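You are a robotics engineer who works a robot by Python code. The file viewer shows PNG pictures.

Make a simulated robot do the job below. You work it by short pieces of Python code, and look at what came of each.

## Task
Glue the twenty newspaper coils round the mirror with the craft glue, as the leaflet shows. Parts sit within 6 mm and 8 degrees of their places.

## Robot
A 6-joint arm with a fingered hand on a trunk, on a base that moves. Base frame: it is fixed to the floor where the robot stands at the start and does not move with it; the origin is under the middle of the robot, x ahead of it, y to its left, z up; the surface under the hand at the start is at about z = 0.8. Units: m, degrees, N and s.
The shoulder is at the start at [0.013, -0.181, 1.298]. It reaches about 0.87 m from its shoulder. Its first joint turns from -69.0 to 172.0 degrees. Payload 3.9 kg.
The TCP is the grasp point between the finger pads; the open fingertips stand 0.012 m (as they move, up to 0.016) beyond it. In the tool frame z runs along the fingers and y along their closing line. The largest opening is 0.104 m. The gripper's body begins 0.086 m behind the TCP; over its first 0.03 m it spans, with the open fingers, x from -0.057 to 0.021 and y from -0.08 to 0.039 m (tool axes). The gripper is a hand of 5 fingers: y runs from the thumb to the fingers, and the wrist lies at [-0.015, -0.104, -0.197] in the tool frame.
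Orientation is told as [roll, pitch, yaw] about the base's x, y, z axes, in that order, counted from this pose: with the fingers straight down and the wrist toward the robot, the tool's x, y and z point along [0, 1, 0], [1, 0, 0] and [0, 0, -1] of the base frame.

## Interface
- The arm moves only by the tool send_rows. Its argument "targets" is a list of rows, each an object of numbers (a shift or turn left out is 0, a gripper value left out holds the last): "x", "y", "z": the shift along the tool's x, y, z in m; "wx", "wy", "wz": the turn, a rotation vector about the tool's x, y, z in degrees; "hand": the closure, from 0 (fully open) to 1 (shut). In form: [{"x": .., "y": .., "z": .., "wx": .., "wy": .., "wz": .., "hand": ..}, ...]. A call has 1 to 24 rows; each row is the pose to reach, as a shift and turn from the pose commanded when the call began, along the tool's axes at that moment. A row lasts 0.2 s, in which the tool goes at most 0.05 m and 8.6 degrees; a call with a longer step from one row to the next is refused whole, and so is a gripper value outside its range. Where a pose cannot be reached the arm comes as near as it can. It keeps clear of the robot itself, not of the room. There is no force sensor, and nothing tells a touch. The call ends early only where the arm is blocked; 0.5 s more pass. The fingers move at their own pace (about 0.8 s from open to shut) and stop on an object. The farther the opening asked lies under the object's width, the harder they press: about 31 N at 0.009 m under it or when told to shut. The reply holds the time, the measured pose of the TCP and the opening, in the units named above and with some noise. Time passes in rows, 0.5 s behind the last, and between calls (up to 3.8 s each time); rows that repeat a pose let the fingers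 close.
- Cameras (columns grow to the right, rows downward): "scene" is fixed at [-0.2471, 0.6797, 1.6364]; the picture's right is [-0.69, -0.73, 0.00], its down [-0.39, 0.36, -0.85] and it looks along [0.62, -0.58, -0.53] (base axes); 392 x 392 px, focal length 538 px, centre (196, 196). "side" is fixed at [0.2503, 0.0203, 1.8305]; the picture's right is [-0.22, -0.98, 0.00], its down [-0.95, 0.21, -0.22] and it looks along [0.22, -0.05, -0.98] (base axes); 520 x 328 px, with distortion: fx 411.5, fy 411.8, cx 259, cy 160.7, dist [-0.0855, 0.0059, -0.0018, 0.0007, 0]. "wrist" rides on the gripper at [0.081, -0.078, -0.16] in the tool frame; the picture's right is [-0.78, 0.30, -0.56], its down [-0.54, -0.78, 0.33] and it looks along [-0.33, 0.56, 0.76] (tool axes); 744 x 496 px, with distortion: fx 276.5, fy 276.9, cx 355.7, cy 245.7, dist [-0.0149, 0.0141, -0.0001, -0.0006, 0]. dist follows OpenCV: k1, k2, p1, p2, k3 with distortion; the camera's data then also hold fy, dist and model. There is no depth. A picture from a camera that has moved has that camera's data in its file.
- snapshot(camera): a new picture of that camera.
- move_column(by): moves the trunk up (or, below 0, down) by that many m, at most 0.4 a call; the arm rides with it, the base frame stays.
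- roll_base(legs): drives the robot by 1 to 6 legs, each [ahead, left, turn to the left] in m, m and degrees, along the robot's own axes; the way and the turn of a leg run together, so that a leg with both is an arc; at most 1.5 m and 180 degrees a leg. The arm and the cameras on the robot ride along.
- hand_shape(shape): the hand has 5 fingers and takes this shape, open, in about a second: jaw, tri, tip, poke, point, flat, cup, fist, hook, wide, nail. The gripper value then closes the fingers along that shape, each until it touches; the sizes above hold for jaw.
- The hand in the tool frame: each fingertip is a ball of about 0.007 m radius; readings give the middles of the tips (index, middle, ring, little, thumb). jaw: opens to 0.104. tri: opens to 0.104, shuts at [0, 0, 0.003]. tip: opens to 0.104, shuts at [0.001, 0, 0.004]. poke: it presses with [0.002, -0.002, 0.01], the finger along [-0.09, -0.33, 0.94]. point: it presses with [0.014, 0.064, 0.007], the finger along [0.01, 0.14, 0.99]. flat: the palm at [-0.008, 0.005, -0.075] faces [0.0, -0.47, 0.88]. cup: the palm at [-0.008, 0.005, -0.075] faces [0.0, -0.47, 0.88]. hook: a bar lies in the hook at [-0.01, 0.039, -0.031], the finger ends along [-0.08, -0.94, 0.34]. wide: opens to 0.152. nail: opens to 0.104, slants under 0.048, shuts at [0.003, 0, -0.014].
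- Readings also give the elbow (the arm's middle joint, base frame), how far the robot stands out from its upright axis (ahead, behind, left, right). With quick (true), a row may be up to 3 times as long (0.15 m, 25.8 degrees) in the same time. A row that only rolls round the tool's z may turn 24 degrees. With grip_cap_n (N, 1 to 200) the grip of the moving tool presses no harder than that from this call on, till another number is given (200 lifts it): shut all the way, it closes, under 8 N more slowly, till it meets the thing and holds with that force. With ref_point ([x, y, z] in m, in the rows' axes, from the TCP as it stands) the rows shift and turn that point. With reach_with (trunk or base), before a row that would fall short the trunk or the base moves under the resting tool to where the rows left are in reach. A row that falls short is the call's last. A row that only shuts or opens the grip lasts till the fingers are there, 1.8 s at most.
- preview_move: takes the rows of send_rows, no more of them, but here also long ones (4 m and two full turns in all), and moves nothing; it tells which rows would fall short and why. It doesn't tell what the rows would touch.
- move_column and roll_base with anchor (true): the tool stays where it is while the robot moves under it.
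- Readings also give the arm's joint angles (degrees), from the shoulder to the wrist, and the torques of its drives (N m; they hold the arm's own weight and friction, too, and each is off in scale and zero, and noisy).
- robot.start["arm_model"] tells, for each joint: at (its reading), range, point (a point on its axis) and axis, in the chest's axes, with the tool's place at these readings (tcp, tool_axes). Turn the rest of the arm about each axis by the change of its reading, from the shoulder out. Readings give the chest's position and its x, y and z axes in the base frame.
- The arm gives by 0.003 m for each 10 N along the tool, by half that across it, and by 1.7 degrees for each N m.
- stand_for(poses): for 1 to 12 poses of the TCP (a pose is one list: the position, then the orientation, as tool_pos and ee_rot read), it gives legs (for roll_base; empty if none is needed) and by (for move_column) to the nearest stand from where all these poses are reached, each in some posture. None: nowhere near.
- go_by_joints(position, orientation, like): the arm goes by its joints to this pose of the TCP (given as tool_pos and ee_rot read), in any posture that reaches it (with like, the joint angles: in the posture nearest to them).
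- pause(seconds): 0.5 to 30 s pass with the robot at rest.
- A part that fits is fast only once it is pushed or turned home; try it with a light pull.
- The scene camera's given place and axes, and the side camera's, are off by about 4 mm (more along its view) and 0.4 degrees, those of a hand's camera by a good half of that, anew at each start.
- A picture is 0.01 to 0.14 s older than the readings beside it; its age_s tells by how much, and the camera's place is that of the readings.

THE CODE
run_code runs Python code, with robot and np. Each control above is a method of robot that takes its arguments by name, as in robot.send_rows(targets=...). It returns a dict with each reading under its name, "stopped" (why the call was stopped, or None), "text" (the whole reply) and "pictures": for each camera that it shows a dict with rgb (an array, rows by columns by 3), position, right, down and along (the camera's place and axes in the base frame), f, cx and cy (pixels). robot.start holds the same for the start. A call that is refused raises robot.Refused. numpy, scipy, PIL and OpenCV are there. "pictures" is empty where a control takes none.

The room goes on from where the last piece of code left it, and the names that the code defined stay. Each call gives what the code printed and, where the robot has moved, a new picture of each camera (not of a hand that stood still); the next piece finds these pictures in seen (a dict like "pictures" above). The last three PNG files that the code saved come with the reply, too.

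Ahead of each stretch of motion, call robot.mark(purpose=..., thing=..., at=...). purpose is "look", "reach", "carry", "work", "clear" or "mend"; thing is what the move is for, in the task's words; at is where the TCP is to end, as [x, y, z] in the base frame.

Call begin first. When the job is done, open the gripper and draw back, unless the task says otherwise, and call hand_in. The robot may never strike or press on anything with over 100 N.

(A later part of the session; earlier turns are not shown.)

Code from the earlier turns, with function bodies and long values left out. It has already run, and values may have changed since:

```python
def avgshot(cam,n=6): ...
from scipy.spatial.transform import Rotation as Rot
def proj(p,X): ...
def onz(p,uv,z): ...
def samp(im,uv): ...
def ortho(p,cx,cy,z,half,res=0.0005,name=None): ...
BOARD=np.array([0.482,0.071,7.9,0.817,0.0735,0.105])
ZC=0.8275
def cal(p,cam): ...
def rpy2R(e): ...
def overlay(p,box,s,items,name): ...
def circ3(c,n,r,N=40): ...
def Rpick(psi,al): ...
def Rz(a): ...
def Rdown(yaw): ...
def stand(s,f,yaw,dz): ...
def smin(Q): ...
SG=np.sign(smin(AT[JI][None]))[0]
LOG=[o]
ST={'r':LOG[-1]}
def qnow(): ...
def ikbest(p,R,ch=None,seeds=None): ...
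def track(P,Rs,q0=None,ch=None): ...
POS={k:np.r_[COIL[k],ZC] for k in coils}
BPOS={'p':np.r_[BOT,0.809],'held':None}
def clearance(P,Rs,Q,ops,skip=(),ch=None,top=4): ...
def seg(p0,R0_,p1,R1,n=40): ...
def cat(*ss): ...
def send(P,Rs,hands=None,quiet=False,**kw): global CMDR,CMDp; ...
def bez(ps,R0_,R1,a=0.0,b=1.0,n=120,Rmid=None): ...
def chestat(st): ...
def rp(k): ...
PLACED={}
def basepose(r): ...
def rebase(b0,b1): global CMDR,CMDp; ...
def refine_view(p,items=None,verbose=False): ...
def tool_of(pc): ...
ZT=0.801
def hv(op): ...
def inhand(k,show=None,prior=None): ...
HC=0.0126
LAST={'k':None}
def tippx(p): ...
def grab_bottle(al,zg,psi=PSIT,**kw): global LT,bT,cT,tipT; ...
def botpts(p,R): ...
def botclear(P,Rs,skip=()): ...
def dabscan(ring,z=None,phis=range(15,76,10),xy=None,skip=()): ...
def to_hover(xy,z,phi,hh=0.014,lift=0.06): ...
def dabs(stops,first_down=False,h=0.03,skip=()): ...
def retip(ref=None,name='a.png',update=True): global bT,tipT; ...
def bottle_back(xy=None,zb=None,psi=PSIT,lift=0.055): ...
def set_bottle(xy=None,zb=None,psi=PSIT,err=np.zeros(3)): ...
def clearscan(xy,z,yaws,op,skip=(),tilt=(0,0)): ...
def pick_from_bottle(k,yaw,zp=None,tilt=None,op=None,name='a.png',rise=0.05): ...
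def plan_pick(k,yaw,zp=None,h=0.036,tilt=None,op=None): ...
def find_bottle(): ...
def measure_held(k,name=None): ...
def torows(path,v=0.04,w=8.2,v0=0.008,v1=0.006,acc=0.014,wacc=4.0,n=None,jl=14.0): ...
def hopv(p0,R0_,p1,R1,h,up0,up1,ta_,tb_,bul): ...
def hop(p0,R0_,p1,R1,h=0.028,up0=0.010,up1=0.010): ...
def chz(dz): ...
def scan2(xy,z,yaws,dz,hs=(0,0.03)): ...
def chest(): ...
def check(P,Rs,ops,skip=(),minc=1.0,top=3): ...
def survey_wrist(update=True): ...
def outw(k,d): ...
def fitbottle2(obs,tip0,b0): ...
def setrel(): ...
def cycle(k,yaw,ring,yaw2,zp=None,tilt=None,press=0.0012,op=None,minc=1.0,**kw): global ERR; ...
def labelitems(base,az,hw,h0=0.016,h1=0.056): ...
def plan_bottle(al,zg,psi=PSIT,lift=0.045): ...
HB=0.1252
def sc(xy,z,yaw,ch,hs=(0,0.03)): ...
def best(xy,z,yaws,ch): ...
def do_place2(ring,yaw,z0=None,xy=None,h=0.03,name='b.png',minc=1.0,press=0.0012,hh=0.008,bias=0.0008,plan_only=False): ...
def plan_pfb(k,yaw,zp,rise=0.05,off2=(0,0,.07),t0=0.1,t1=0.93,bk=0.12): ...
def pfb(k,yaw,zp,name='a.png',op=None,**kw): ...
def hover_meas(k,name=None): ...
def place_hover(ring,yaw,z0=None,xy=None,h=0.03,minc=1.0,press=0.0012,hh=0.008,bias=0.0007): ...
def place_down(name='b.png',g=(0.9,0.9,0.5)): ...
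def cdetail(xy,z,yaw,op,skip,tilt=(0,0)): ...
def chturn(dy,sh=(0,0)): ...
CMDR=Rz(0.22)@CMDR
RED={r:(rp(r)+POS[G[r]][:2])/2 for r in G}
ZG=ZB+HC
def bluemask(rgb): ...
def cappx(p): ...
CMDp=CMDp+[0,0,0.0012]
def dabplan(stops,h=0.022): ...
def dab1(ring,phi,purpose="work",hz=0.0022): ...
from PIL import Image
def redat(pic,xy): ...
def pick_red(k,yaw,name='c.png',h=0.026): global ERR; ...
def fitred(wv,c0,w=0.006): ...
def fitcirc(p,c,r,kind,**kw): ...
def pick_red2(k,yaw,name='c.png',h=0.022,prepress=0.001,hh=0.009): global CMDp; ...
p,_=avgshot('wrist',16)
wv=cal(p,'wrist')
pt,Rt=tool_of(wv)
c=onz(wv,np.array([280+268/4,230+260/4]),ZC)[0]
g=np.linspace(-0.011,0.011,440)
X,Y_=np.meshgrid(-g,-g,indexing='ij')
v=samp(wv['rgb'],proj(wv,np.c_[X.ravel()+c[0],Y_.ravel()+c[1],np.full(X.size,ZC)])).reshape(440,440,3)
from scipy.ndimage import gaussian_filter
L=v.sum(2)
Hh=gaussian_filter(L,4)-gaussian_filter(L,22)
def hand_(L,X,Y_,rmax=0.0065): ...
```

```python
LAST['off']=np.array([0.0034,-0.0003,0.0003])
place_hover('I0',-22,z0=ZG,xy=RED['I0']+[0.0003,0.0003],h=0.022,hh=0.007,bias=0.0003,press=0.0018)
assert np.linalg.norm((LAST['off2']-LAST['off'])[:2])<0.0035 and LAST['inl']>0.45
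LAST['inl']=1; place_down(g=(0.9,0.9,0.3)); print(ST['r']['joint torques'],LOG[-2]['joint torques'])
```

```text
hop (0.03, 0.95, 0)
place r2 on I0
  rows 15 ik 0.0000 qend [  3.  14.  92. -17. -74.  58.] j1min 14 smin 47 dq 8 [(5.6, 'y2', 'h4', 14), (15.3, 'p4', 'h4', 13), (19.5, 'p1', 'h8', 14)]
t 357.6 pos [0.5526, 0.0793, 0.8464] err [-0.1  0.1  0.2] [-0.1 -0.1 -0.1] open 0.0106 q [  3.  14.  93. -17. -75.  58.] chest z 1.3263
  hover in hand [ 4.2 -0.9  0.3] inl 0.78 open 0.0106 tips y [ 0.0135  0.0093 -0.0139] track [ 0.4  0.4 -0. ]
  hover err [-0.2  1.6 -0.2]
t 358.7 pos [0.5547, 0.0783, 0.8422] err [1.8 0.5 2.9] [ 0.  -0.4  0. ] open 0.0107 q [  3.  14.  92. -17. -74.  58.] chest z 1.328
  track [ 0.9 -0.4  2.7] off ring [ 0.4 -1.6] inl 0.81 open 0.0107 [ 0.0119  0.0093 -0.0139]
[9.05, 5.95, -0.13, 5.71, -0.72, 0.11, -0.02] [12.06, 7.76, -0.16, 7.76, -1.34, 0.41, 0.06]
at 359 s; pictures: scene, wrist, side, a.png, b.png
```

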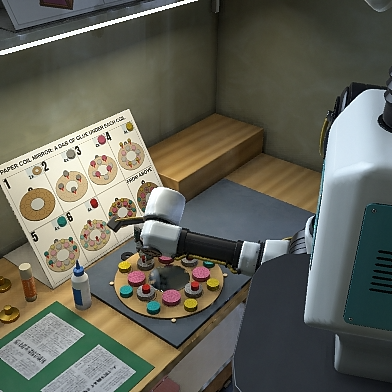

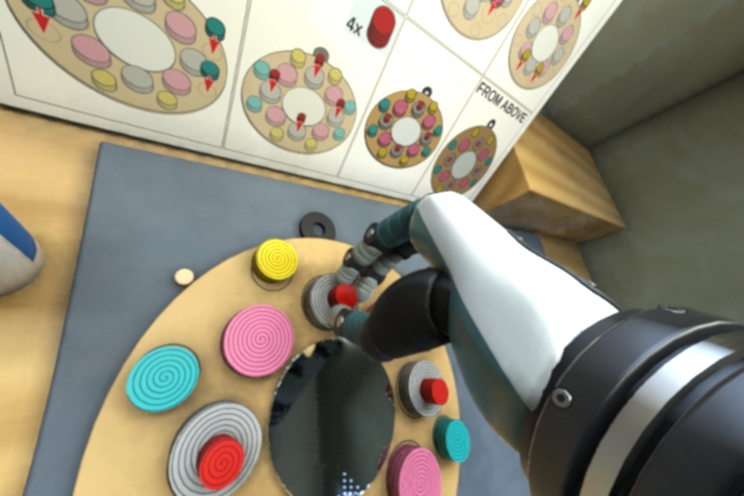

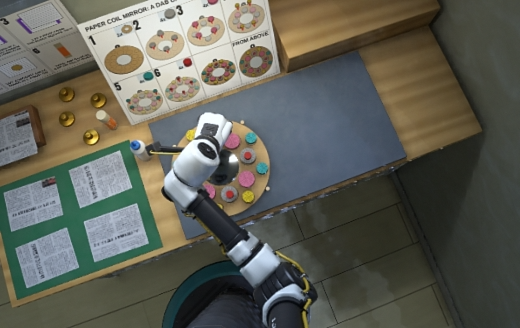

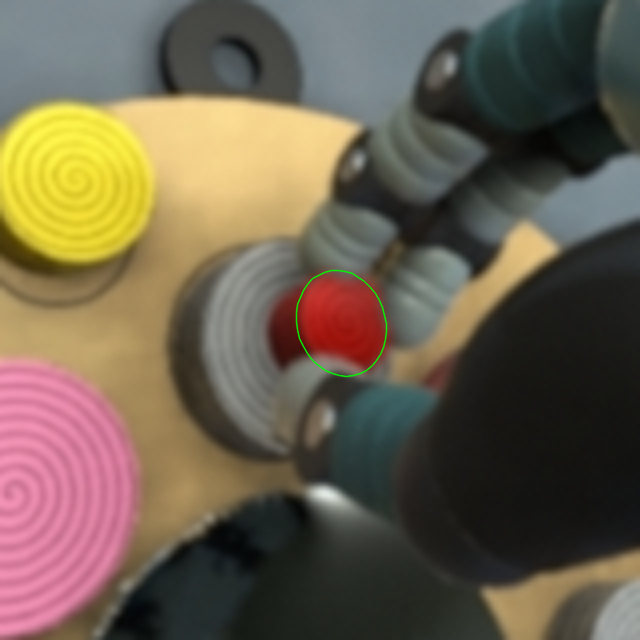

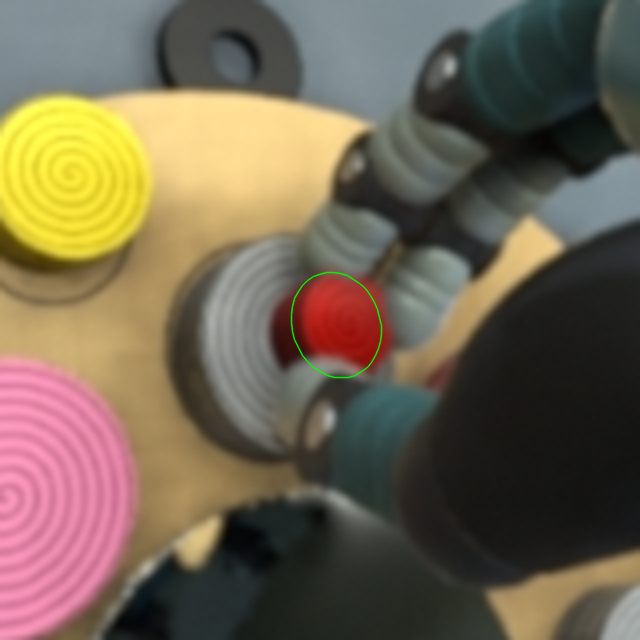

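```python
for o in LOG:
    if 168<o['time_s']<243: print(o['time_s'],o['tool_pos'],o['ee_rot'],o['opening'])
POS['r2']=np.r_[RED['I0']+[0.0006,-0.0018],ZG+HC]; POS['r4']=np.r_[RED['I6'],ZG+HC]
for k,Y in (('t2',range(-9,4,3)),('t1',range(37,50,3))):
    print(k,((POS[k][:2]-rp(PLACED[k]))*1e3).round(1),[(y,cdetail(POS[k][:2],ZG+0.002,y,0.035,(k,))[:2]) for y in Y])
```

```text
171.4 [0.4889, 0.1963, 0.918] [-10.7, -29.1, 64.3] 0.0273
174.2 [0.5657, 0.2525, 0.8726] [65.0, 1.3, 6.4] 0.0274
176.5 [0.5642, 0.2581, 0.8631] [64.7, -0.6, 7.4] 0.0666
181.9 [0.5089, -0.0871, 0.8234] [-0.1, 0.0, 78.0] 0.0202
184.4 [0.3926, 0.0171, 0.8287] [-0.2, -0.1, 126.1] 0.0206
190.6 [0.5753, -0.2679, 0.8221] [-0.1, -0.3, 9.9] 0.0207
194.0 [0.3764, 0.1019, 0.8288] [0.1, 0.0, 87.0] 0.0208
200.5 [0.5157, -0.3581, 0.8228] [0.3, -0.1, -34.7] 0.0179
204.3 [0.5842, 0.047, 0.8276] [0.0, -0.1, 63.1] 0.0181
211.1 [0.4258, -0.1767, 0.8234] [-0.1, 0.2, -42.1] 0.0223
214.4 [0.5766, 0.126, 0.8287] [0.0, -0.3, 31.1] 0.0221
221.1 [0.5629, 0.2536, 0.8625] [71.9, 0.4, 6.9] 0.0283
226.4 [0.5242, 0.213, 0.8792] [-74.7, 23.6, 122.0] 0.0283
229.8 [0.5741, 0.0047, 0.8639] [-75.8, 24.2, 85.9] 0.0282
235.1 [0.4441, 0.2036, 0.8644] [-76.2, 24.5, 125.6] 0.0273
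235.6 [0.4448, 0.2066, 0.8647] [-78.5, 24.0, 125.0] 0.0273
239.0 [0.5049, 0.2301, 0.9153] [-9.7, -30.8, 70.2] 0.0273
242.1 [0.5637, 0.253, 0.8745] [65.6, 1.9, 6.0] 0.0273
t2 [-0.1  0.3] [(-9, [(2.3, 'p1', 4), (6.5, 'g1', 8)]), (-6, [(3.7, 'p1', 4), (5.3, 'g1', 8)]), (-3, [(4.1, 'g1', 8), (5.1, 'p1', 4)]), (0, [(2.9, 'g1', 8), (6.5, 'p1', 4)]), (3, [(1.8, 'g1', 8), (7.9, 'p1', 4)])]
t1 [0.4 0. ] [(37, [(4.3, 'g1', 4), (8.9, 'p2', 8)]), (40, [(5.6, 'g1', 4), (7.7, 'p2', 8)]), (43, [(6.6, 'p2', 8), (7.0, 'g1', 4)]), (46, [(5.5, 'p2', 8), (8.4, 'g1', 4)]), (49, [(4.4, 'p2', 8), (9.8, 'g1', 4)])]
at 359 s; pictures: none, as the robot has not moved
```

```python
for o in LOG:
    if 38<o['time_s']<90: print(o['time_s'],o['tool_pos'],o['ee_rot'],o['opening'],o['joint torques'])
```

```text
39.1 [0.5181, -0.1563, 0.8224] [-0.1, -0.1, 45.1] 0.0345 [8.44, 20.07, -0.1, 3.96, -0.51, 0.49, 0.03]
41.6 [0.5563, 0.0842, 0.837] [-0.2, 0.2, 72.0] 0.0333 [16.94, 8.2, -0.12, 8.14, -0.26, 0.43, 0.06]
42.6 [0.5531, 0.0844, 0.8279] [-0.3, 0.1, 71.9] 0.0332 [14.0, 8.54, -0.07, 7.06, -0.12, 0.26, 0.04]
43.3 [0.5534, 0.0846, 0.8288] [-0.2, 0.1, 71.9] 0.0331 [16.75, 7.18, -0.15, 7.46, -0.16, 0.37, 0.05]
43.8 [0.5533, 0.0842, 0.8285] [-0.1, 0.1, 72.1] 0.0331 [14.06, 10.15, -0.12, 6.31, -0.53, 0.24, -0.08]
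49.4 [0.4076, -0.1111, 0.8249] [-0.1, -0.2, 0.1] 0.033 [2.52, 11.62, -0.12, 4.8, -0.96, 0.29, 0.0]
52.5 [0.4094, 0.0627, 0.8285] [-0.2, -0.1, 72.0] 0.0324 [4.95, 9.1, -0.14, 4.81, -0.43, 0.14, 0.0]
58.1 [0.5793, -0.3438, 0.8221] [0.0, -0.1, -34.9] 0.0378 [7.66, 19.94, -0.18, 3.92, -0.6, 0.1, -0.03]
61.2 [0.4935, 0.0011, 0.8291] [-0.1, -0.3, 8.0] 0.0321 [5.94, 6.29, -0.08, 4.45, -0.35, 0.1, -0.08]
65.8 [0.6343, -0.1804, 0.8221] [0.3, -0.3, 5.1] 0.0369 [10.41, 16.39, -0.1, 4.64, -0.68, 0.03, -0.07]
69.2 [0.4718, 0.148, 0.8272] [0.2, -0.1, 55.2] 0.0343 [7.84, 3.26, -0.1, 4.72, -0.31, 0.29, -0.08]
72.8 [0.5575, 0.0863, 0.8285] [0.1, -0.4, 72.2] 0.0352 [13.69, 9.1, -0.17, 5.44, -0.84, 0.09, -0.14]
73.7 [0.5576, 0.0838, 0.829] [0.1, -0.3, 72.3] 0.0321 [12.64, 11.75, -0.18, 5.14, -1.17, -0.21, -0.09]
81.1 [0.5639, 0.2529, 0.8589] [71.0, 0.2, 7.0] 0.0301 [14.86, 5.6, -0.07, 8.8, 0.36, 0.32, -0.01]
87.0 [0.5469, 0.1685, 0.8822] [-77.1, 22.9, 114.9] 0.03 [11.43, 4.78, -0.16, 8.79, -0.19, 0.6, 0.07]
89.9 [0.5757, 0.0537, 0.8696] [-79.6, 23.4, 93.9] 0.0298 [9.88, 7.85, -0.17, 8.75, -0.62, 0.82, -0.01]
at 359 s; pictures: none, as the robot has not moved
```

```python
robot.mark(purpose="work",thing="red coil",at=CMDp.round(3).tolist())
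o=robot.pause(seconds=26); ST['r']=o; LOG.append(o); print(o['time_s'],o['tool_pos'],o['joint torques'])
p0_,wv0,pt0,Rt0=inhand('r2'); f0=fitred(wv0,POS['r2']); overlay(wv0,(300,260,390,340),8,[],'a.png')
pu=CMDp+[0,0,0.005]; o=send(np.array([CMDp+[0,0,0.0025],pu,pu]),np.array([CMDR]*3)); print(o['joint torques'],o['fingertips'])
p1_,wv1,pt1,Rt1=inhand('r2'); f1=fitred(wv1,POS['r2']); overlay(wv1,(300,260,390,340),8,[],'b.png')
print('hand moved',((pt1-pt0)*1e3).round(1),'coil apparent shift',((f1['c']-f0['c'])*1e3).round(1))
```

```text
384.7 [0.5545, 0.078, 0.8417] [9.19, 6.38, -0.15, 5.91, -0.89, 0.18, -0.04]
t 385.4 pos [0.5537, 0.0793, 0.8438] err [ 0.8  1.5 -0.5] [ 0.   0.  -0.1] open 0.011 q [  3.  14.  93. -17. -75.  58.] chest z 1.3274
[13.7, 7.76, -0.08, 9.34, -1.95, 0.53, 0.02] [[0.0095, 0.0135, 0.0036], [-0.0086, 0.0106, 0.0049], [-0.024, -0.0044, -0.066], [-0.0365, -0.0054, -0.071], [0.0011, -0.0139, 0.0028]]
hand moved [-0.1  0.   0.8] coil apparent shift [-0.1  0.2  0. ]
at 385 s; pictures: scene, wrist, side, a.png, b.png
```

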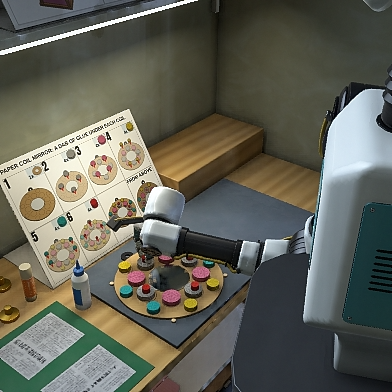

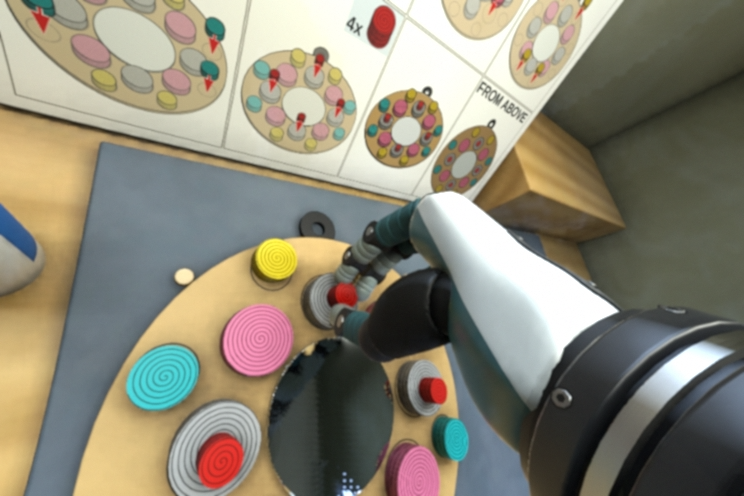

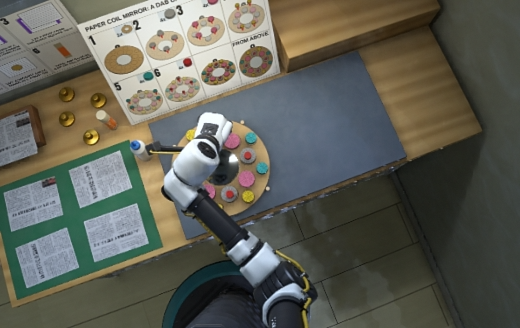

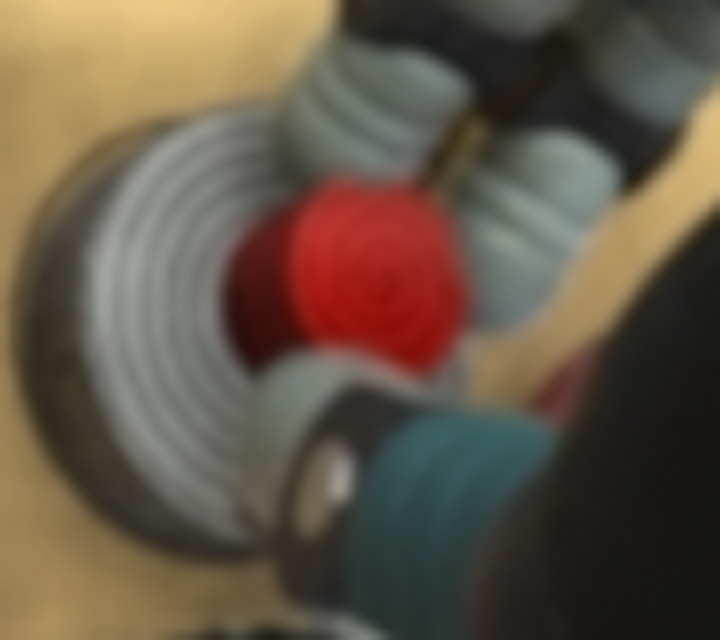

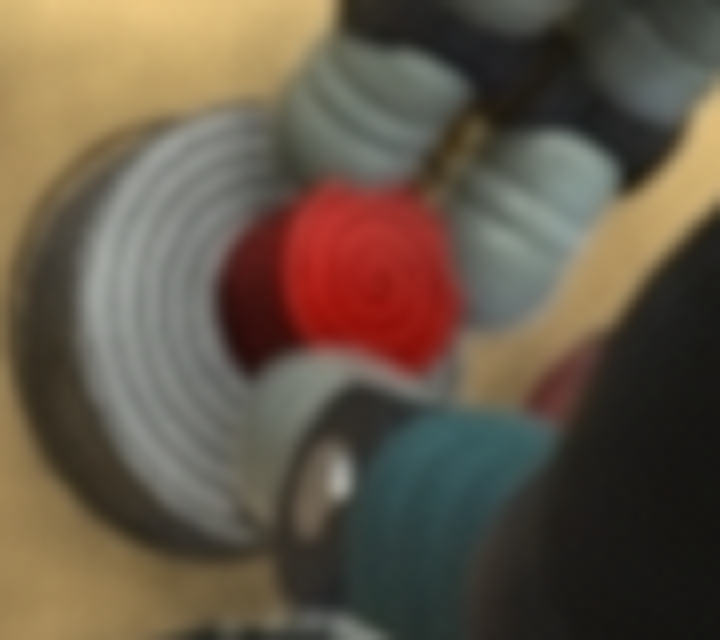

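```python
k='t2'; R=Rdown(-4.5); hh=0.010
pg=np.r_[POS[k][:2],ZG+0.0018]+R[:,1]*0.0006; ph=pg+[0,0,hh]
a,b_=torows(hop(CMDp,CMDR,ph,R,h=0.018,up0=0.014,up1=0.010),v=0.04,v0=0.008,v1=0.004,acc=0.013,w=8.5,wacc=8)
P=np.r_[[CMDp],a]; Rs=np.r_[[CMDR],b_]; ops=np.array([0.025]*3+[0.035]*(len(a)-2))
Q,_=track(P,Rs); c=clearance(P[3:],Rs[3:],Q[3:],ops[3:],('table','board')); print(c); assert c[0][0]>2
check(P,Rs,ops,skip=[k,'table','board','r2','g3'],minc=0)
robot.mark(purpose="reach",thing="teal coil",at=pg.round(3).tolist()); send(P,Rs,hands=[hv(x) for x in ops],grip_cap_n=8)
p,wv,pt,Rt=inhand(k); f=fitcirc(wv,POS[k],0.014,'top',w=0.004,fixr=True); want=f['c']+[0,0,0.0018+hh]+R[:,1]*0.0006; e=pt-want
print('coil off ring',((f['c'][:2]-rp('O1'))*1e3).round(1),'inl %.2f'%f['inl'],'hover err',(e*1e3).round(1)); POS[k]=f['c']
overlay(wv,(280,230,420,370),4,[(circ3(f['c'],[0,0,1],0.014),(0,255,0))],'a.png')
print(cdetail(f['c'][:2]-R[:2,1]*0.0006,ZG+0.0018,-4.5,0.035,(k,)))
```

```text
hop (0.03, 0.95, 0)
[(4.5, 't2', 'h8', 3), (5.7, 'p1', 'h4', 3), (6.3, 'g1', 'h8', 3), (13.2, 'r3', 'h8', 1)]
  rows 7 ik 0.0000 qend [  3.   0.  97. -22. -70.  40.] j1min 0 smin 95 dq 6 [(5.7, 'p1', 'h4', 6), (6.3, 'g1', 'h8', 6), (7.4, 'y2', 'h4', 0)]
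t 387.9 pos [0.5089, 0.1761, 0.8396] err [ 0.7  1.9 -0.5] [-0.2  0.  -0.1] open 0.0359 q [  3.   0.  96. -23. -69.  40.] chest z 1.3287
coil off ring [0.2 0.6] inl 0.69 hover err [ 0.7 -0.2 -0.6]
[(4.7, 'p1', 4), (4.9, 'g1', 8), (14.6, 'r3', 9)]
at 388 s; pictures: scene, wrist, side, a.png
```

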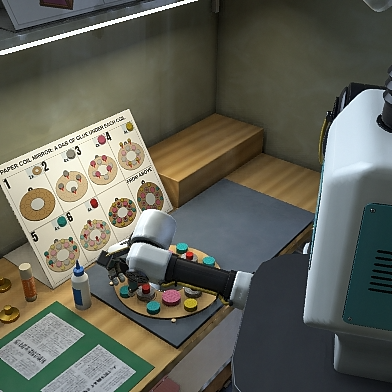

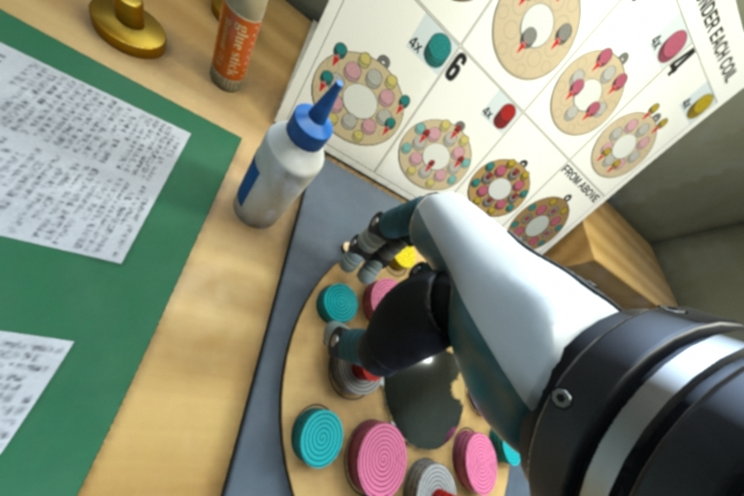

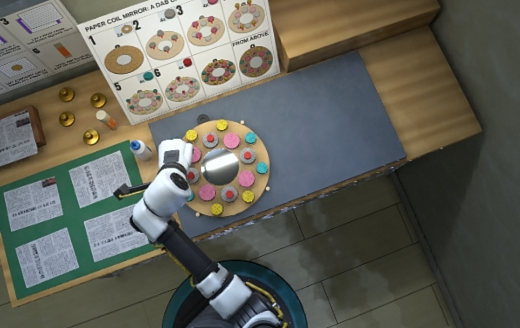

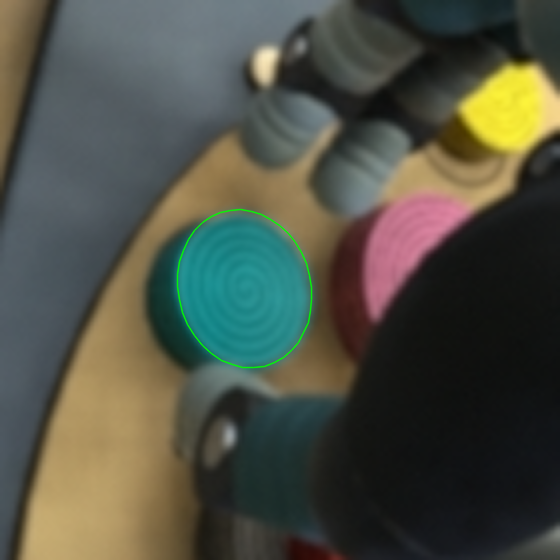

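```python
p2=pg-e*[0.9,0.9,0.5]
robot.mark(purpose="work",thing="teal coil",at=p2.round(3).tolist())
o=send(np.array([p2+[0,0,hh*0.5],p2+[0,0,0.001],p2,p2,p2]),np.array([R]*5),hands=[hv(0.035)]*3+[1.0]*2,grip_cap_n=8); print(o['joint torques'],np.array(o['fingertips'])[[0,1,4],1])
p0_,wv0,pt0,Rt0=inhand(k); f0=fitcirc(wv0,POS[k],0.014,'top',w=0.004,fixr=True); overlay(wv0,(300,260,390,340),8,[],'a.png')
pu=CMDp+[0,0,0.0032]; o=send(np.array([CMDp+[0,0,0.0016],pu,pu]),np.array([CMDR]*3)); print(o['joint torques'])
p1_,wv1,pt1,Rt1=inhand(k); f1=fitcirc(wv1,POS[k],0.014,'top',w=0.004,fixr=True); overlay(wv1,(300,260,390,340),8,[],'b.png')
print('hand moved',((pt1-pt0)*1e3).round(1),'coil shift on grip',((f0['c']-POS[k])*1e3).round(1),'coil apparent shift',((f1['c']-f0['c'])*1e3).round(1))
```

```text
t 390.1 pos [0.5082, 0.1758, 0.8313] err [0.6 1.4 0.9] [-0.2  0.  -0.1] open 0.0213 q [  2.   0.  95. -23. -68.  40.] chest z 1.3287
[11.29, 2.01, -0.06, 8.68, -1.15, 0.39, 0.0] [ 0.0147  0.016  -0.0214]
t 391.1 pos [0.5073, 0.1754, 0.834] err [-0.3  1.   0.4] [-0.1  0.  -0.1] open 0.0198 q [  2.   0.  95. -23. -68.  40.] chest z 1.3287
[11.73, 3.26, -0.17, 9.37, -1.72, 0.47, -0.01]
hand moved [0.2 1.4 3.1] coil shift on grip [-0.1  0.   0. ] coil apparent shift [1.2 0.3 0. ]
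at 391 s; pictures: scene, wrist, side, a.png, b.png
```

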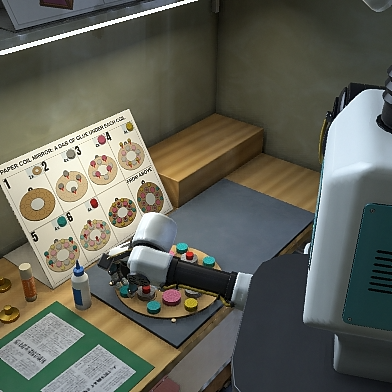

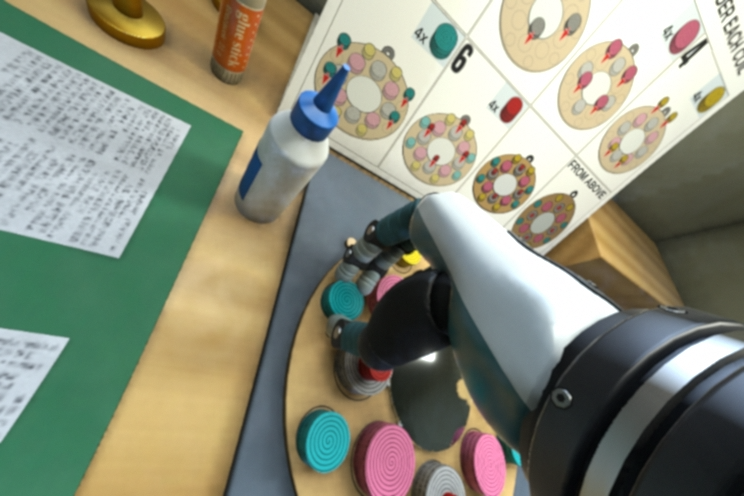

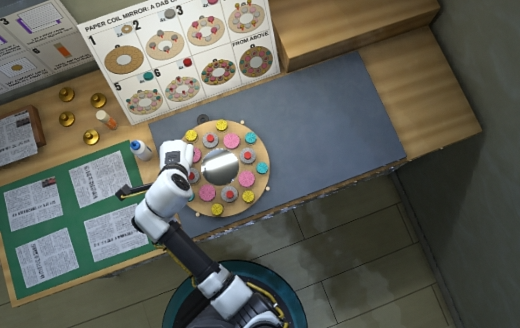

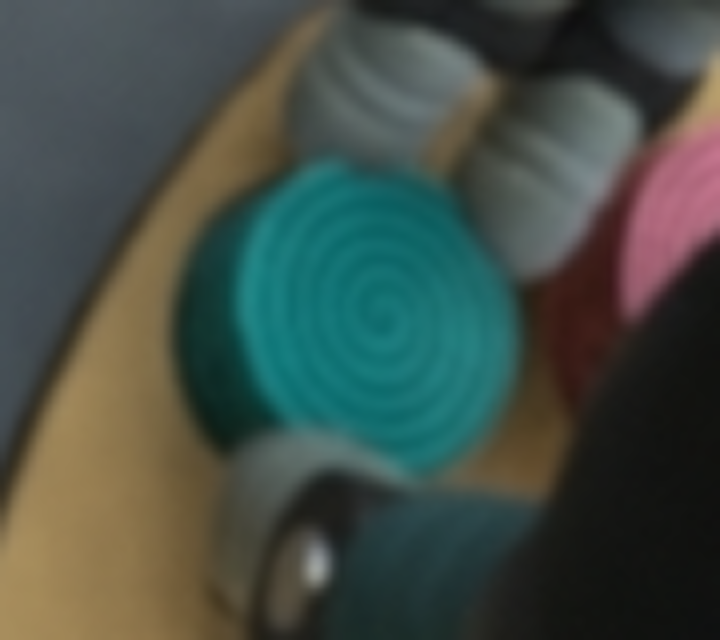

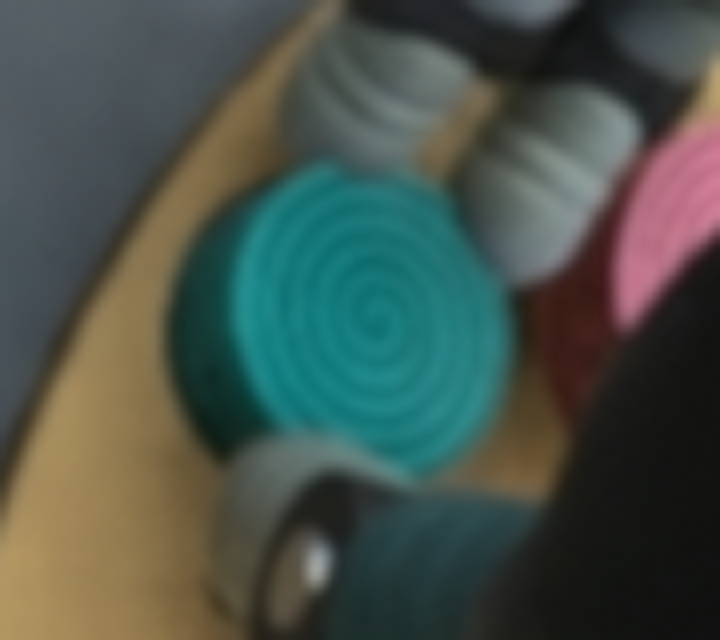

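```python
pd=CMDp-[0,0,0.0034]; robot.mark(purpose="work",thing="teal coil",at=pd.round(3).tolist())
o=send(np.array([CMDp-[0,0,0.0017],pd]),np.array([CMDR]*2)); print(o['joint torques'])
LAST['k']='t2'; setrel()
p,wv,pt,Rt=inhand('t2'); uv=np.array([346.5,66.5]); print('bottle tip',onz(wv,uv,ZT+HB)[0],BPOS['p'])
for al,zg in ((20,0.862),(22,0.863),(24,0.863),(26,0.863)):
    P,Rs,ops,H=plan_bottle(al,zg); Q,E=track(P,Rs)
    print(al,len(P),'E %.4f'%E.max(),'smin %.0f'%(smin(Q)*SG*1000).min(),'j1 %.0f'%Q[:,1].min(),Q[-1].round(0),clearance(P[3:-2],Rs[3:-2],Q[3:-2],ops[3:-2],top=4))
print(robot.start['stands out'],robot.start['robot x, y, heading'])
for st in ([0,0,0,0.03],stand(0.03,0,0,0.03),stand(0.03,0,8,0.03),stand(0.0,0,8,0.03),stand(-0.03,0,8,0.03),stand(-0.03,0,15,0.03),stand(0.0,0,15,0.03),stand(0.03,0,15,0.03)):
    ch=chestat(st); print(np.round(st,3),[ (lambda r:(r[0].round(0),int(r[1])))(ikbest(np.array([0.6527,-0.3297,z]),Rpick(53,23),ch,seeds=[[28,24,52,95,-29,0]])) for z in (0.873,)])
```

```text
t 391.9 pos [0.5086, 0.1756, 0.8321] err [1.  1.2 1.9] [-0.1 -0.1 -0.1] open 0.0198 q [  2.   0.  95. -23. -68.  41.] chest z 1.3287
[10.88, 2.39, -0.16, 7.49, -1.17, 0.31, 0.0]
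  release at 0.0341
bottle tip [0.5572 0.2542 0.9262] [0.5588 0.2545 0.801 ]
20 17 E 0.0000 smin 36 j1 0 [  5.  25.  78.  94. -32.   3.] [(13.0, 'y4', 'h14', 11), (13.7, 'bottle', 'h4', 11), (16.3, 'p1', 'h15', 11), (17.3, 'table', 'h26', 11)]
22 16 E 0.0000 smin 37 j1 0 [  5.  24.  80.  87. -31.   8.] [(13.7, 'bottle', 'h4', 10), (17.2, 'y4', 'h14', 10), (20.6, 'table', 'h26', 10), (21.5, 'p1', 'h15', 10)]
24 16 E 0.0000 smin 38 j1 0 [  4.  24.  82.  82. -32.  11.] [(13.7, 'bottle', 'h4', 10), (20.5, 'y4', 'h14', 10), (22.7, 't2', 'h4', 0), (22.9, 'table', 'h26', 10)]
26 15 E 0.0000 smin 40 j1 0 [  4.  23.  83.  76. -32.  15.] [(13.7, 'bottle', 'h4', 9), (24.0, 'y4', 'h14', 9), (25.2, 't2', 'h4', 0), (25.3, 'r3', 'h8', 0)]
[0.561, 0.284, 0.284, 0.357] [0.0001, -0.001, -0.0]
[0.   0.   0.   0.03] [(array([ 32.,  23.,  45.,  93., -30.,  -5.]), 22)]
[-0.004  0.03   0.     0.03 ] [(array([ 47.,  26.,  15., 110., -39., -31.]), -99)]
[-0.004  0.03   8.     0.03 ] [(array([ 26.,  34.,  45., 108., -29., -10.]), 22)]
[0.   0.   8.   0.03] [(array([ 20.,  32.,  56.,  97., -24.,   3.]), 22)]
[ 0.004 -0.03   8.     0.03 ] [(array([ 16.,  28.,  64.,  84., -20.,  15.]), 22)]
[ 0.004 -0.03  15.     0.03 ] [(array([  6.,  36.,  69.,  90., -13.,  20.]), 14)]
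[ 0.    0.   15.    0.03] [(array([  9.,  40.,  62., 110., -17.,   2.]), 16)]
[-0.004  0.03  15.     0.03 ] [(array([ 14.,  42.,  52., 122., -24., -11.]), 23)]
at 392 s; pictures: scene, wrist, side
```

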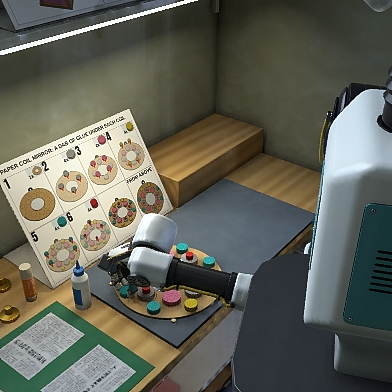

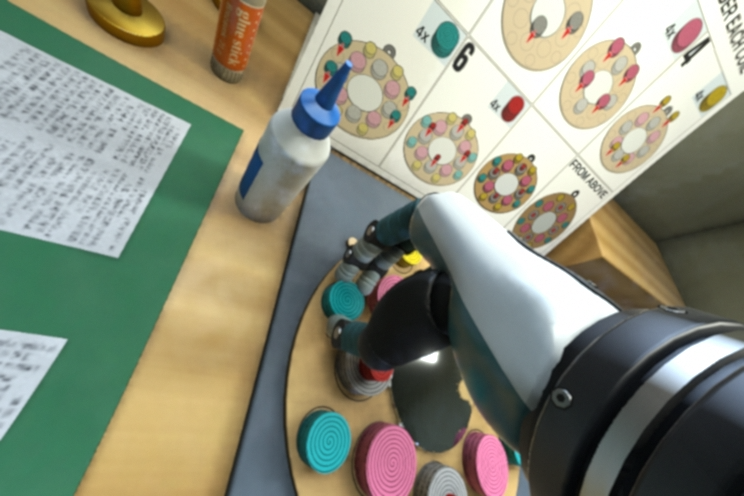

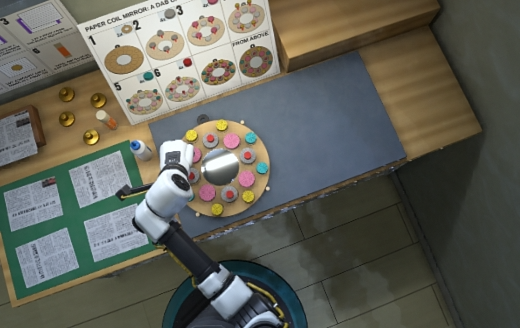

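```python
def label_az(pic,base,zs=(0.025,0.055),r=0.018):
    az=np.arange(0,360,2.); out=[]
    D=np.c_[np.cos(np.radians(az)),np.sin(np.radians(az)),0*az]; vis=(D@((pic['position']-base)/np.linalg.norm((pic['position']-base)[:2])))>0.15
    B=np.mean([ (lambda v:(v[:,2]-v[:,0])/(v.sum(1)+20))(samp(pic['rgb'],proj(pic,base+D*r+[0,0,z]))) for z in np.linspace(*zs,7)],0)
    blue=(B>0.14)&vis; 
    def runs(m):
        i=np.nonzero(m&~np.roll(m,1))[0]; j=np.nonzero(m&~np.roll(m,-1))[0]; return az[i].tolist(),az[j].tolist()
    return 'visible',runs(vis),'blue',runs(blue)
B0=np.array([0.6527,-0.3297,0.810]); Bn=np.array([0.5583,0.2545,ZT])
sc_0=cal(robot.start['pictures']['scene'],'scene'); sd_0=cal(robot.start['pictures']['side'],'side')
print('start scene',label_az(sc_0,B0)); print('start side',label_az(sd_0,B0))
scn_=cal(avgshot('scene',6)[0],'scene'); sdn_=cal(avgshot('side',6)[0],'side')
print('now scene',label_az(scn_,Bn)); print('now side',label_az(sdn_,Bn)); print('now wrist',label_az(wv,Bn))
for st in ([0,0,0,0.03],[0,0,4,0.03],[0,0,8,0.03]):
    ch=chestat(st)
    for al in (20,23): print(st,al,[(psi,)+(lambda r:(r[0].round(0).tolist(),int(r[1])))(ikbest(np.array([0.6527,-0.3297,0.873]),Rpick(psi,al),ch,seeds=[[28,24,52,95,-29,0]])) for psi in (47,53,60)])
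```

```text
start scene ('visible', ([52.0], [212.0]), 'blue', ([52.0], [102.0]))
start side ('visible', ([58.0], [220.0]), 'blue', ([58.0], [102.0]))
now scene ('visible', ([72.0], [232.0]), 'blue', ([88.0], [142.0]))
now side ('visible', ([136.0], [298.0]), 'blue', ([], []))
now wrist ('visible', ([98.0], [258.0]), 'blue', ([122.0], [146.0]))
[0, 0, 0, 0.03] 20 [(47, [27.0, 22.0, 51.0, 92.0, -22.0, 0.0], 19), (53, [34.0, 24.0, 38.0, 104.0, -32.0, -15.0], 18), (60, [46.0, 25.0, 16.0, 112.0, -46.0, -32.0], -99)]
[0, 0, 0, 0.03] 23 [(47, [26.0, 20.0, 54.0, 79.0, -22.0, 11.0], 22), (53, [32.0, 23.0, 45.0, 93.0, -30.0, -5.0], 22), (60, [45.0, 25.0, 20.0, 105.0, -43.0, -27.0], -99)]
[0, 0, 4, 0.03] 20 [(47, [22.0, 26.0, 56.0, 93.0, -19.0, 5.0], 18), (53, [27.0, 28.0, 46.0, 106.0, -29.0, -10.0], 22), (60, [37.0, 29.0, 28.0, 112.0, -42.0, -24.0], -99)]
[0, 0, 4, 0.03] 23 [(47, [21.0, 24.0, 59.0, 78.0, -19.0, 17.0], 21), (53, [26.0, 27.0, 51.0, 94.0, -27.0, -0.0], 24), (60, [36.0, 29.0, 34.0, 105.0, -39.0, -18.0], 15)]
[0, 0, 8, 0.03] 20 [(47, [17.0, 30.0, 60.0, 95.0, -16.0, 9.0], 15), (53, [21.0, 32.0, 51.0, 110.0, -26.0, -8.0], 22), (60, [31.0, 33.0, 34.0, 116.0, -40.0, -22.0], 16)]
[0, 0, 8, 0.03] 23 [(47, [16.0, 28.0, 63.0, 77.0, -15.0, 23.0], 18), (53, [20.0, 32.0, 56.0, 97.0, -24.0, 3.0], 22), (60, [28.0, 33.0, 43.0, 108.0, -36.0, -13.0], 23)]
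at 392 s; pictures: none, as the robot has not moved
```

```python
BPOS['p']=Bn.copy()
P,Rs,ops,H=plan_bottle(24,0.863); Q,E=track(P,Rs); print([c for c in clearance(P[3:-2],Rs[3:-2],Q[3:-2],ops[3:-2],top=30) if c[1][0]=='r'])
grab_bottle(24,0.863)
cT=np.array([0.0002,-0.0022,0.001]); pt,Rt=retip()
s=cal(avgshot('side',6)[0],'side'); ortho(s,*BOARD[:2],ZG,0.14,0.0003,'c.png');
```

```text
[(23.2, 'r3', 'h8', 0), (30.9, 'r2', 'h15', 8), (47.2, 'r4', 'wrist', 10), (55.6, 'r1', 'wrist', 10)]
  rows 4 ik 0.0000 qend [  1.   8. 104.  -4. -72.  36.] j1min 0 smin 94 dq 13 [(4.4, 'p1', 'h4', 0), (4.6, 'g1', 'h8', 0), (14.3, 'r3', 'h9', 0)]
  rows 11 ik 0.0000 qend [  4.  24.  82.  82. -32.  12.] j1min 8 smin 38 dq 19 [(13.7, 'bottle', 'h4', 10), (20.6, 'y4', 'h14', 10), (22.6, 't2', 'h4', 0), (22.9, 'table', 'h26', 10)]
t 398.1 pos [0.5583, 0.2521, 0.8629] err [ 0.1 -0.1 -1. ] [-0.   0.1  0. ] open 0.03 q [  4.  24.  83.  81. -32.  12.] chest z 1.3279
[[0.0091, 0.0198, 0.004], [-0.0081, 0.0214, 0.0043]] [-0.0001, -0.0242, 0.0024]
  track err [ 0.5 -0.8 -1. ] 1
  tip px [289.9454 241.087 ] tipT [ 0.0584 -0.002  -0.0238] b world [-0.0077  0.0111  0.9999] L 0.06328414425913653
  n 1 track err [ 0.9 -1.4 -1. ] tip px [289.9 241.1] cap res [-0.6 -0.2] 1120 DOUBT tip shift [ 0. -0. -0.] tip rel None tilt 1.0
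at 398 s; pictures: scene, wrist, side, a.png, c.png
```

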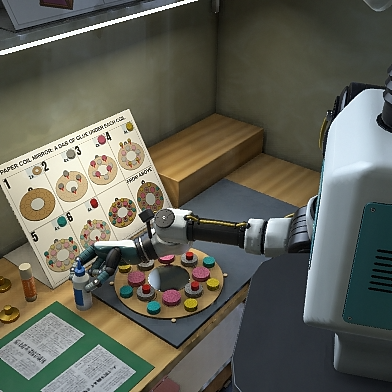

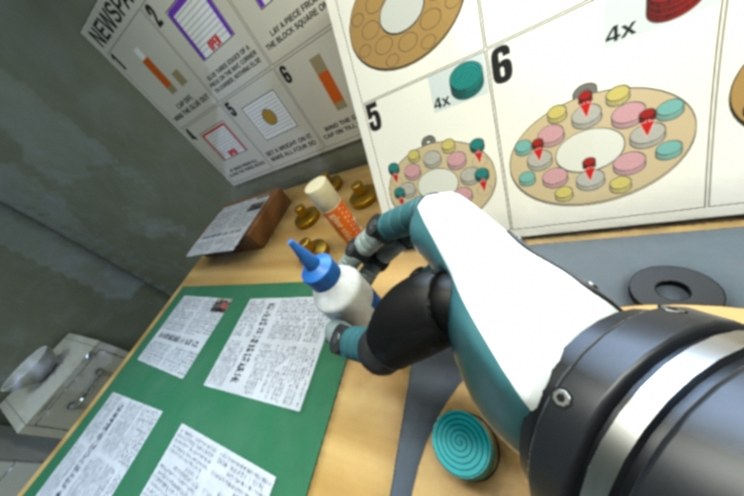

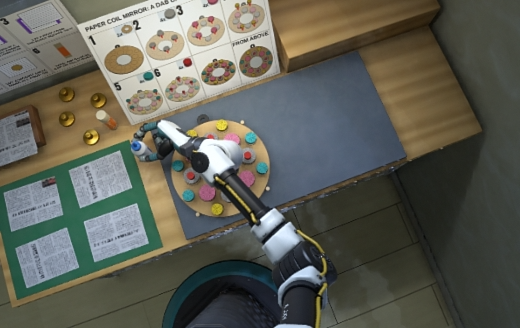

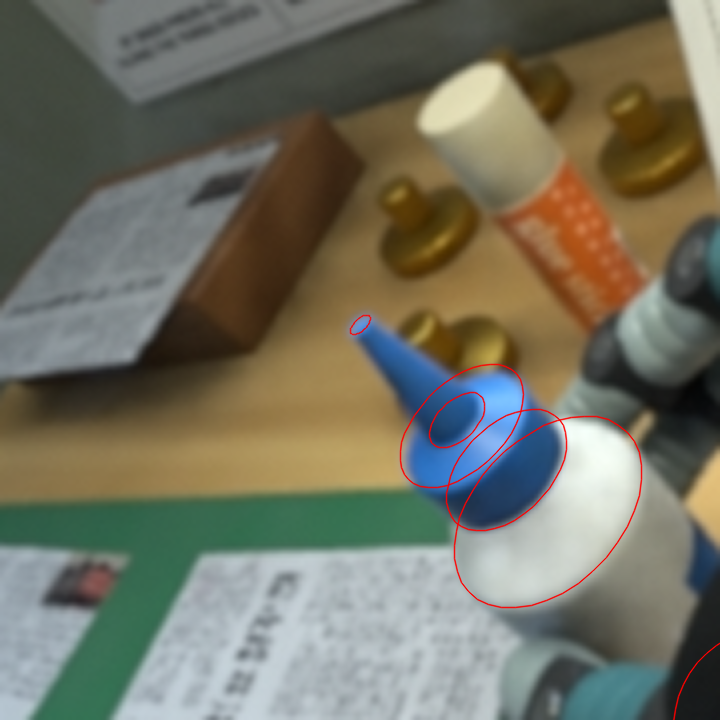

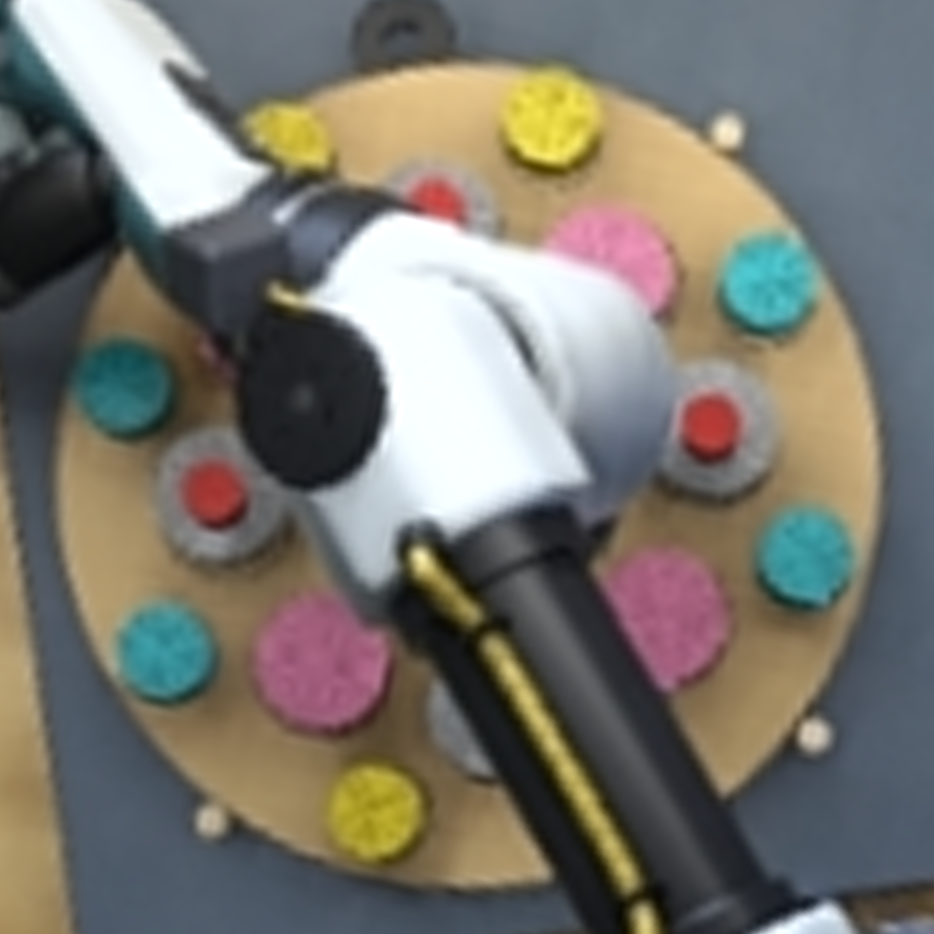

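```python
print(ST['r']['stands out'],basepose(ST['r']))
b0=np.array([-0.0264,0.1835,32.7]); tgt=np.array([0.0,0.0,4.0]); th=tgt[2]-b0[2]
leg=(Rz(-(b0[2]+th/2))@np.r_[tgt[:2]-b0[:2],0])[:2]/np.sinc(np.radians(th)/2/np.pi); print('leg',leg,th)
def baseat(s): t=th*s; return np.r_[b0[:2]+(Rz(b0[2]+t/2)@np.r_[leg*s,0])[:2]*np.sinc(np.radians(t)/2/np.pi),b0[2]+t]
pl=CMDp+[0.0,-0.012,0.068]; Rl=Rz(-8)@CMDR
a,b_=torows(bez([CMDp,CMDp+[0,0,0.035],pl+[0,0.006,-0.004],pl],CMDR,Rl) if False else cat(seg(CMDp,CMDR,CMDp+[0,0,0.02],CMDR,10),seg(CMDp+[0,0,0.02],CMDR,pl,Rl,20)),v=0.03,v0=0.007,v1=0.008,acc=0.01)
check(a,b_,0.033,skip=('table',),minc=5); Q,_=track(a,b_); cp0,cR0=chest()
for s_ in np.linspace(0,1,9):
    bb=baseat(s_); M=Rz(bb[2]-b0[2]); T=lambda x:M@(x-np.r_[b0[:2],0])+np.r_[bb[:2],0]
    print(bb.round(3),T(pl).round(3),clearance([T(pl)],[M@Rl],Q[-1:],0.033,(),ch=(T(cp0),M@cR0),top=2),botclear([T(pl)],[M@Rl]))
```

```text
[0.572, 0.312, 0.294, 0.435] [-0.0263  0.1802 32.5   ]
leg [-0.0331 -0.1844] -28.700000000000003
  rows 4 ik 0.0000 qend [ -3.  24. 100.  50. -28.  47.] j1min 24 smin 40 dq 13 [(32.1, 'y4', 'h14', 0), (36.1, 'board', 'h26', 0), (37.6, 'p1', 'h15', 0)]
[-0.026  0.184 32.7  ] [0.558 0.24  0.932] [(62.1, 'table', 'b3', 0), (72.4, 't2', 'b3', 0)] (np.float64(103.2), 'stick')
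[-0.018  0.162 29.113] [0.569 0.182 0.932] [(54.2, 'y4', 'b3', 0), (54.9, 'board', 'b3', 0)] (np.float64(109.7), 'y4')
[-0.011  0.139 25.525] [0.576 0.122 0.932] [(40.6, 'y4', 'b3', 0), (42.3, 'r2', 'b3', 0)] (np.float64(96.6), 'r2')
[-0.006  0.116 21.938] [0.579 0.063 0.932] [(32.1, 'r2', 'b3', 0), (40.9, 'y2', 'b3', 0)] (np.float64(93.8), 'r2')
[-0.002  0.093 18.35 ] [0.579 0.003 0.932] [(46.0, 'p4', 'b3', 0), (47.0, 'y2', 'b3', 0)] (np.float64(106.6), 'p4')
[ 0.001  0.07  14.763] [ 0.575 -0.056  0.932] [(51.3, 't3', 'b3', 0), (59.9, 'board', 'b3', 0)] (np.float64(108.0), 't3')
[ 0.002  0.047 11.175] [ 0.567 -0.115  0.932] [(59.9, 'table', 'b3', 0), (84.8, 't3', 'b3', 0)] (np.float64(125.1), 't3')
[0.002 0.023 7.587] [ 0.555 -0.173  0.932] [(59.9, 'table', 'b3', 0), (119.6, 'box', 'h4', 0)] (np.float64(134.0), 'box')
[0. 0. 4.] [ 0.54  -0.231  0.932] [(59.9, 'table', 'b3', 0), (143.0, 'box', 'h4', 0)] (np.float64(156.0), 'box')
at 398 s; pictures: none, as the robot has not moved
```

```python
robot.mark(purpose="carry",thing="craft glue",at=[0.653,-0.33,0.872])
send(a,b_)
bA=basepose(ST['r']); o=robot.roll_base(legs=[[float(leg[0]),float(leg[1]),float(th)]]); ST['r']=o; LOG.append(o); bB=basepose(o); print(o['stopped'],bA,bB,o['time_s'])
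rebase(b0,tgt); print('CMD',CMDp,'read',o['tool_pos'],o['ee_rot'],np.degrees(Rot.from_matrix(rpy2R(o['ee_rot'])@CMDR.T).as_rotvec()).round(2))
p,_=avgshot('wrist',4); wv,n=refine_view(p,verbose=True); pt,Rt=tool_of(wv); print('vis',pt,n,np.degrees(Rot.from_matrix(Rt@CMDR.T).as_rotvec()).round(2))
```

```text
t 400.1 pos [0.5567, 0.2425, 0.93] err [-1.5  2.3 -1.9] [0.1 0.1 0.1] open 0.03 q [ -3.  23. 100.  50. -28.  47.] chest z 1.3279
None [-0.0263  0.1802 32.5   ] [ 0.0011 -0.0014  4.    ] 402.6
CMD [ 0.5401 -0.231   0.9319] read [0.5414, -0.233, 0.9306] [66.1, 0.0, -29.7] [ 0.09 -0.05  0.  ]
refine n 6 [ 0.56 -0.55  0.31  0.07  0.04  0.06] res 1.91
vis [ 0.5408 -0.234   0.9299] 6 [ 0.08  0.08 -0.25]
at 403 s; pictures: scene, wrist, side
```

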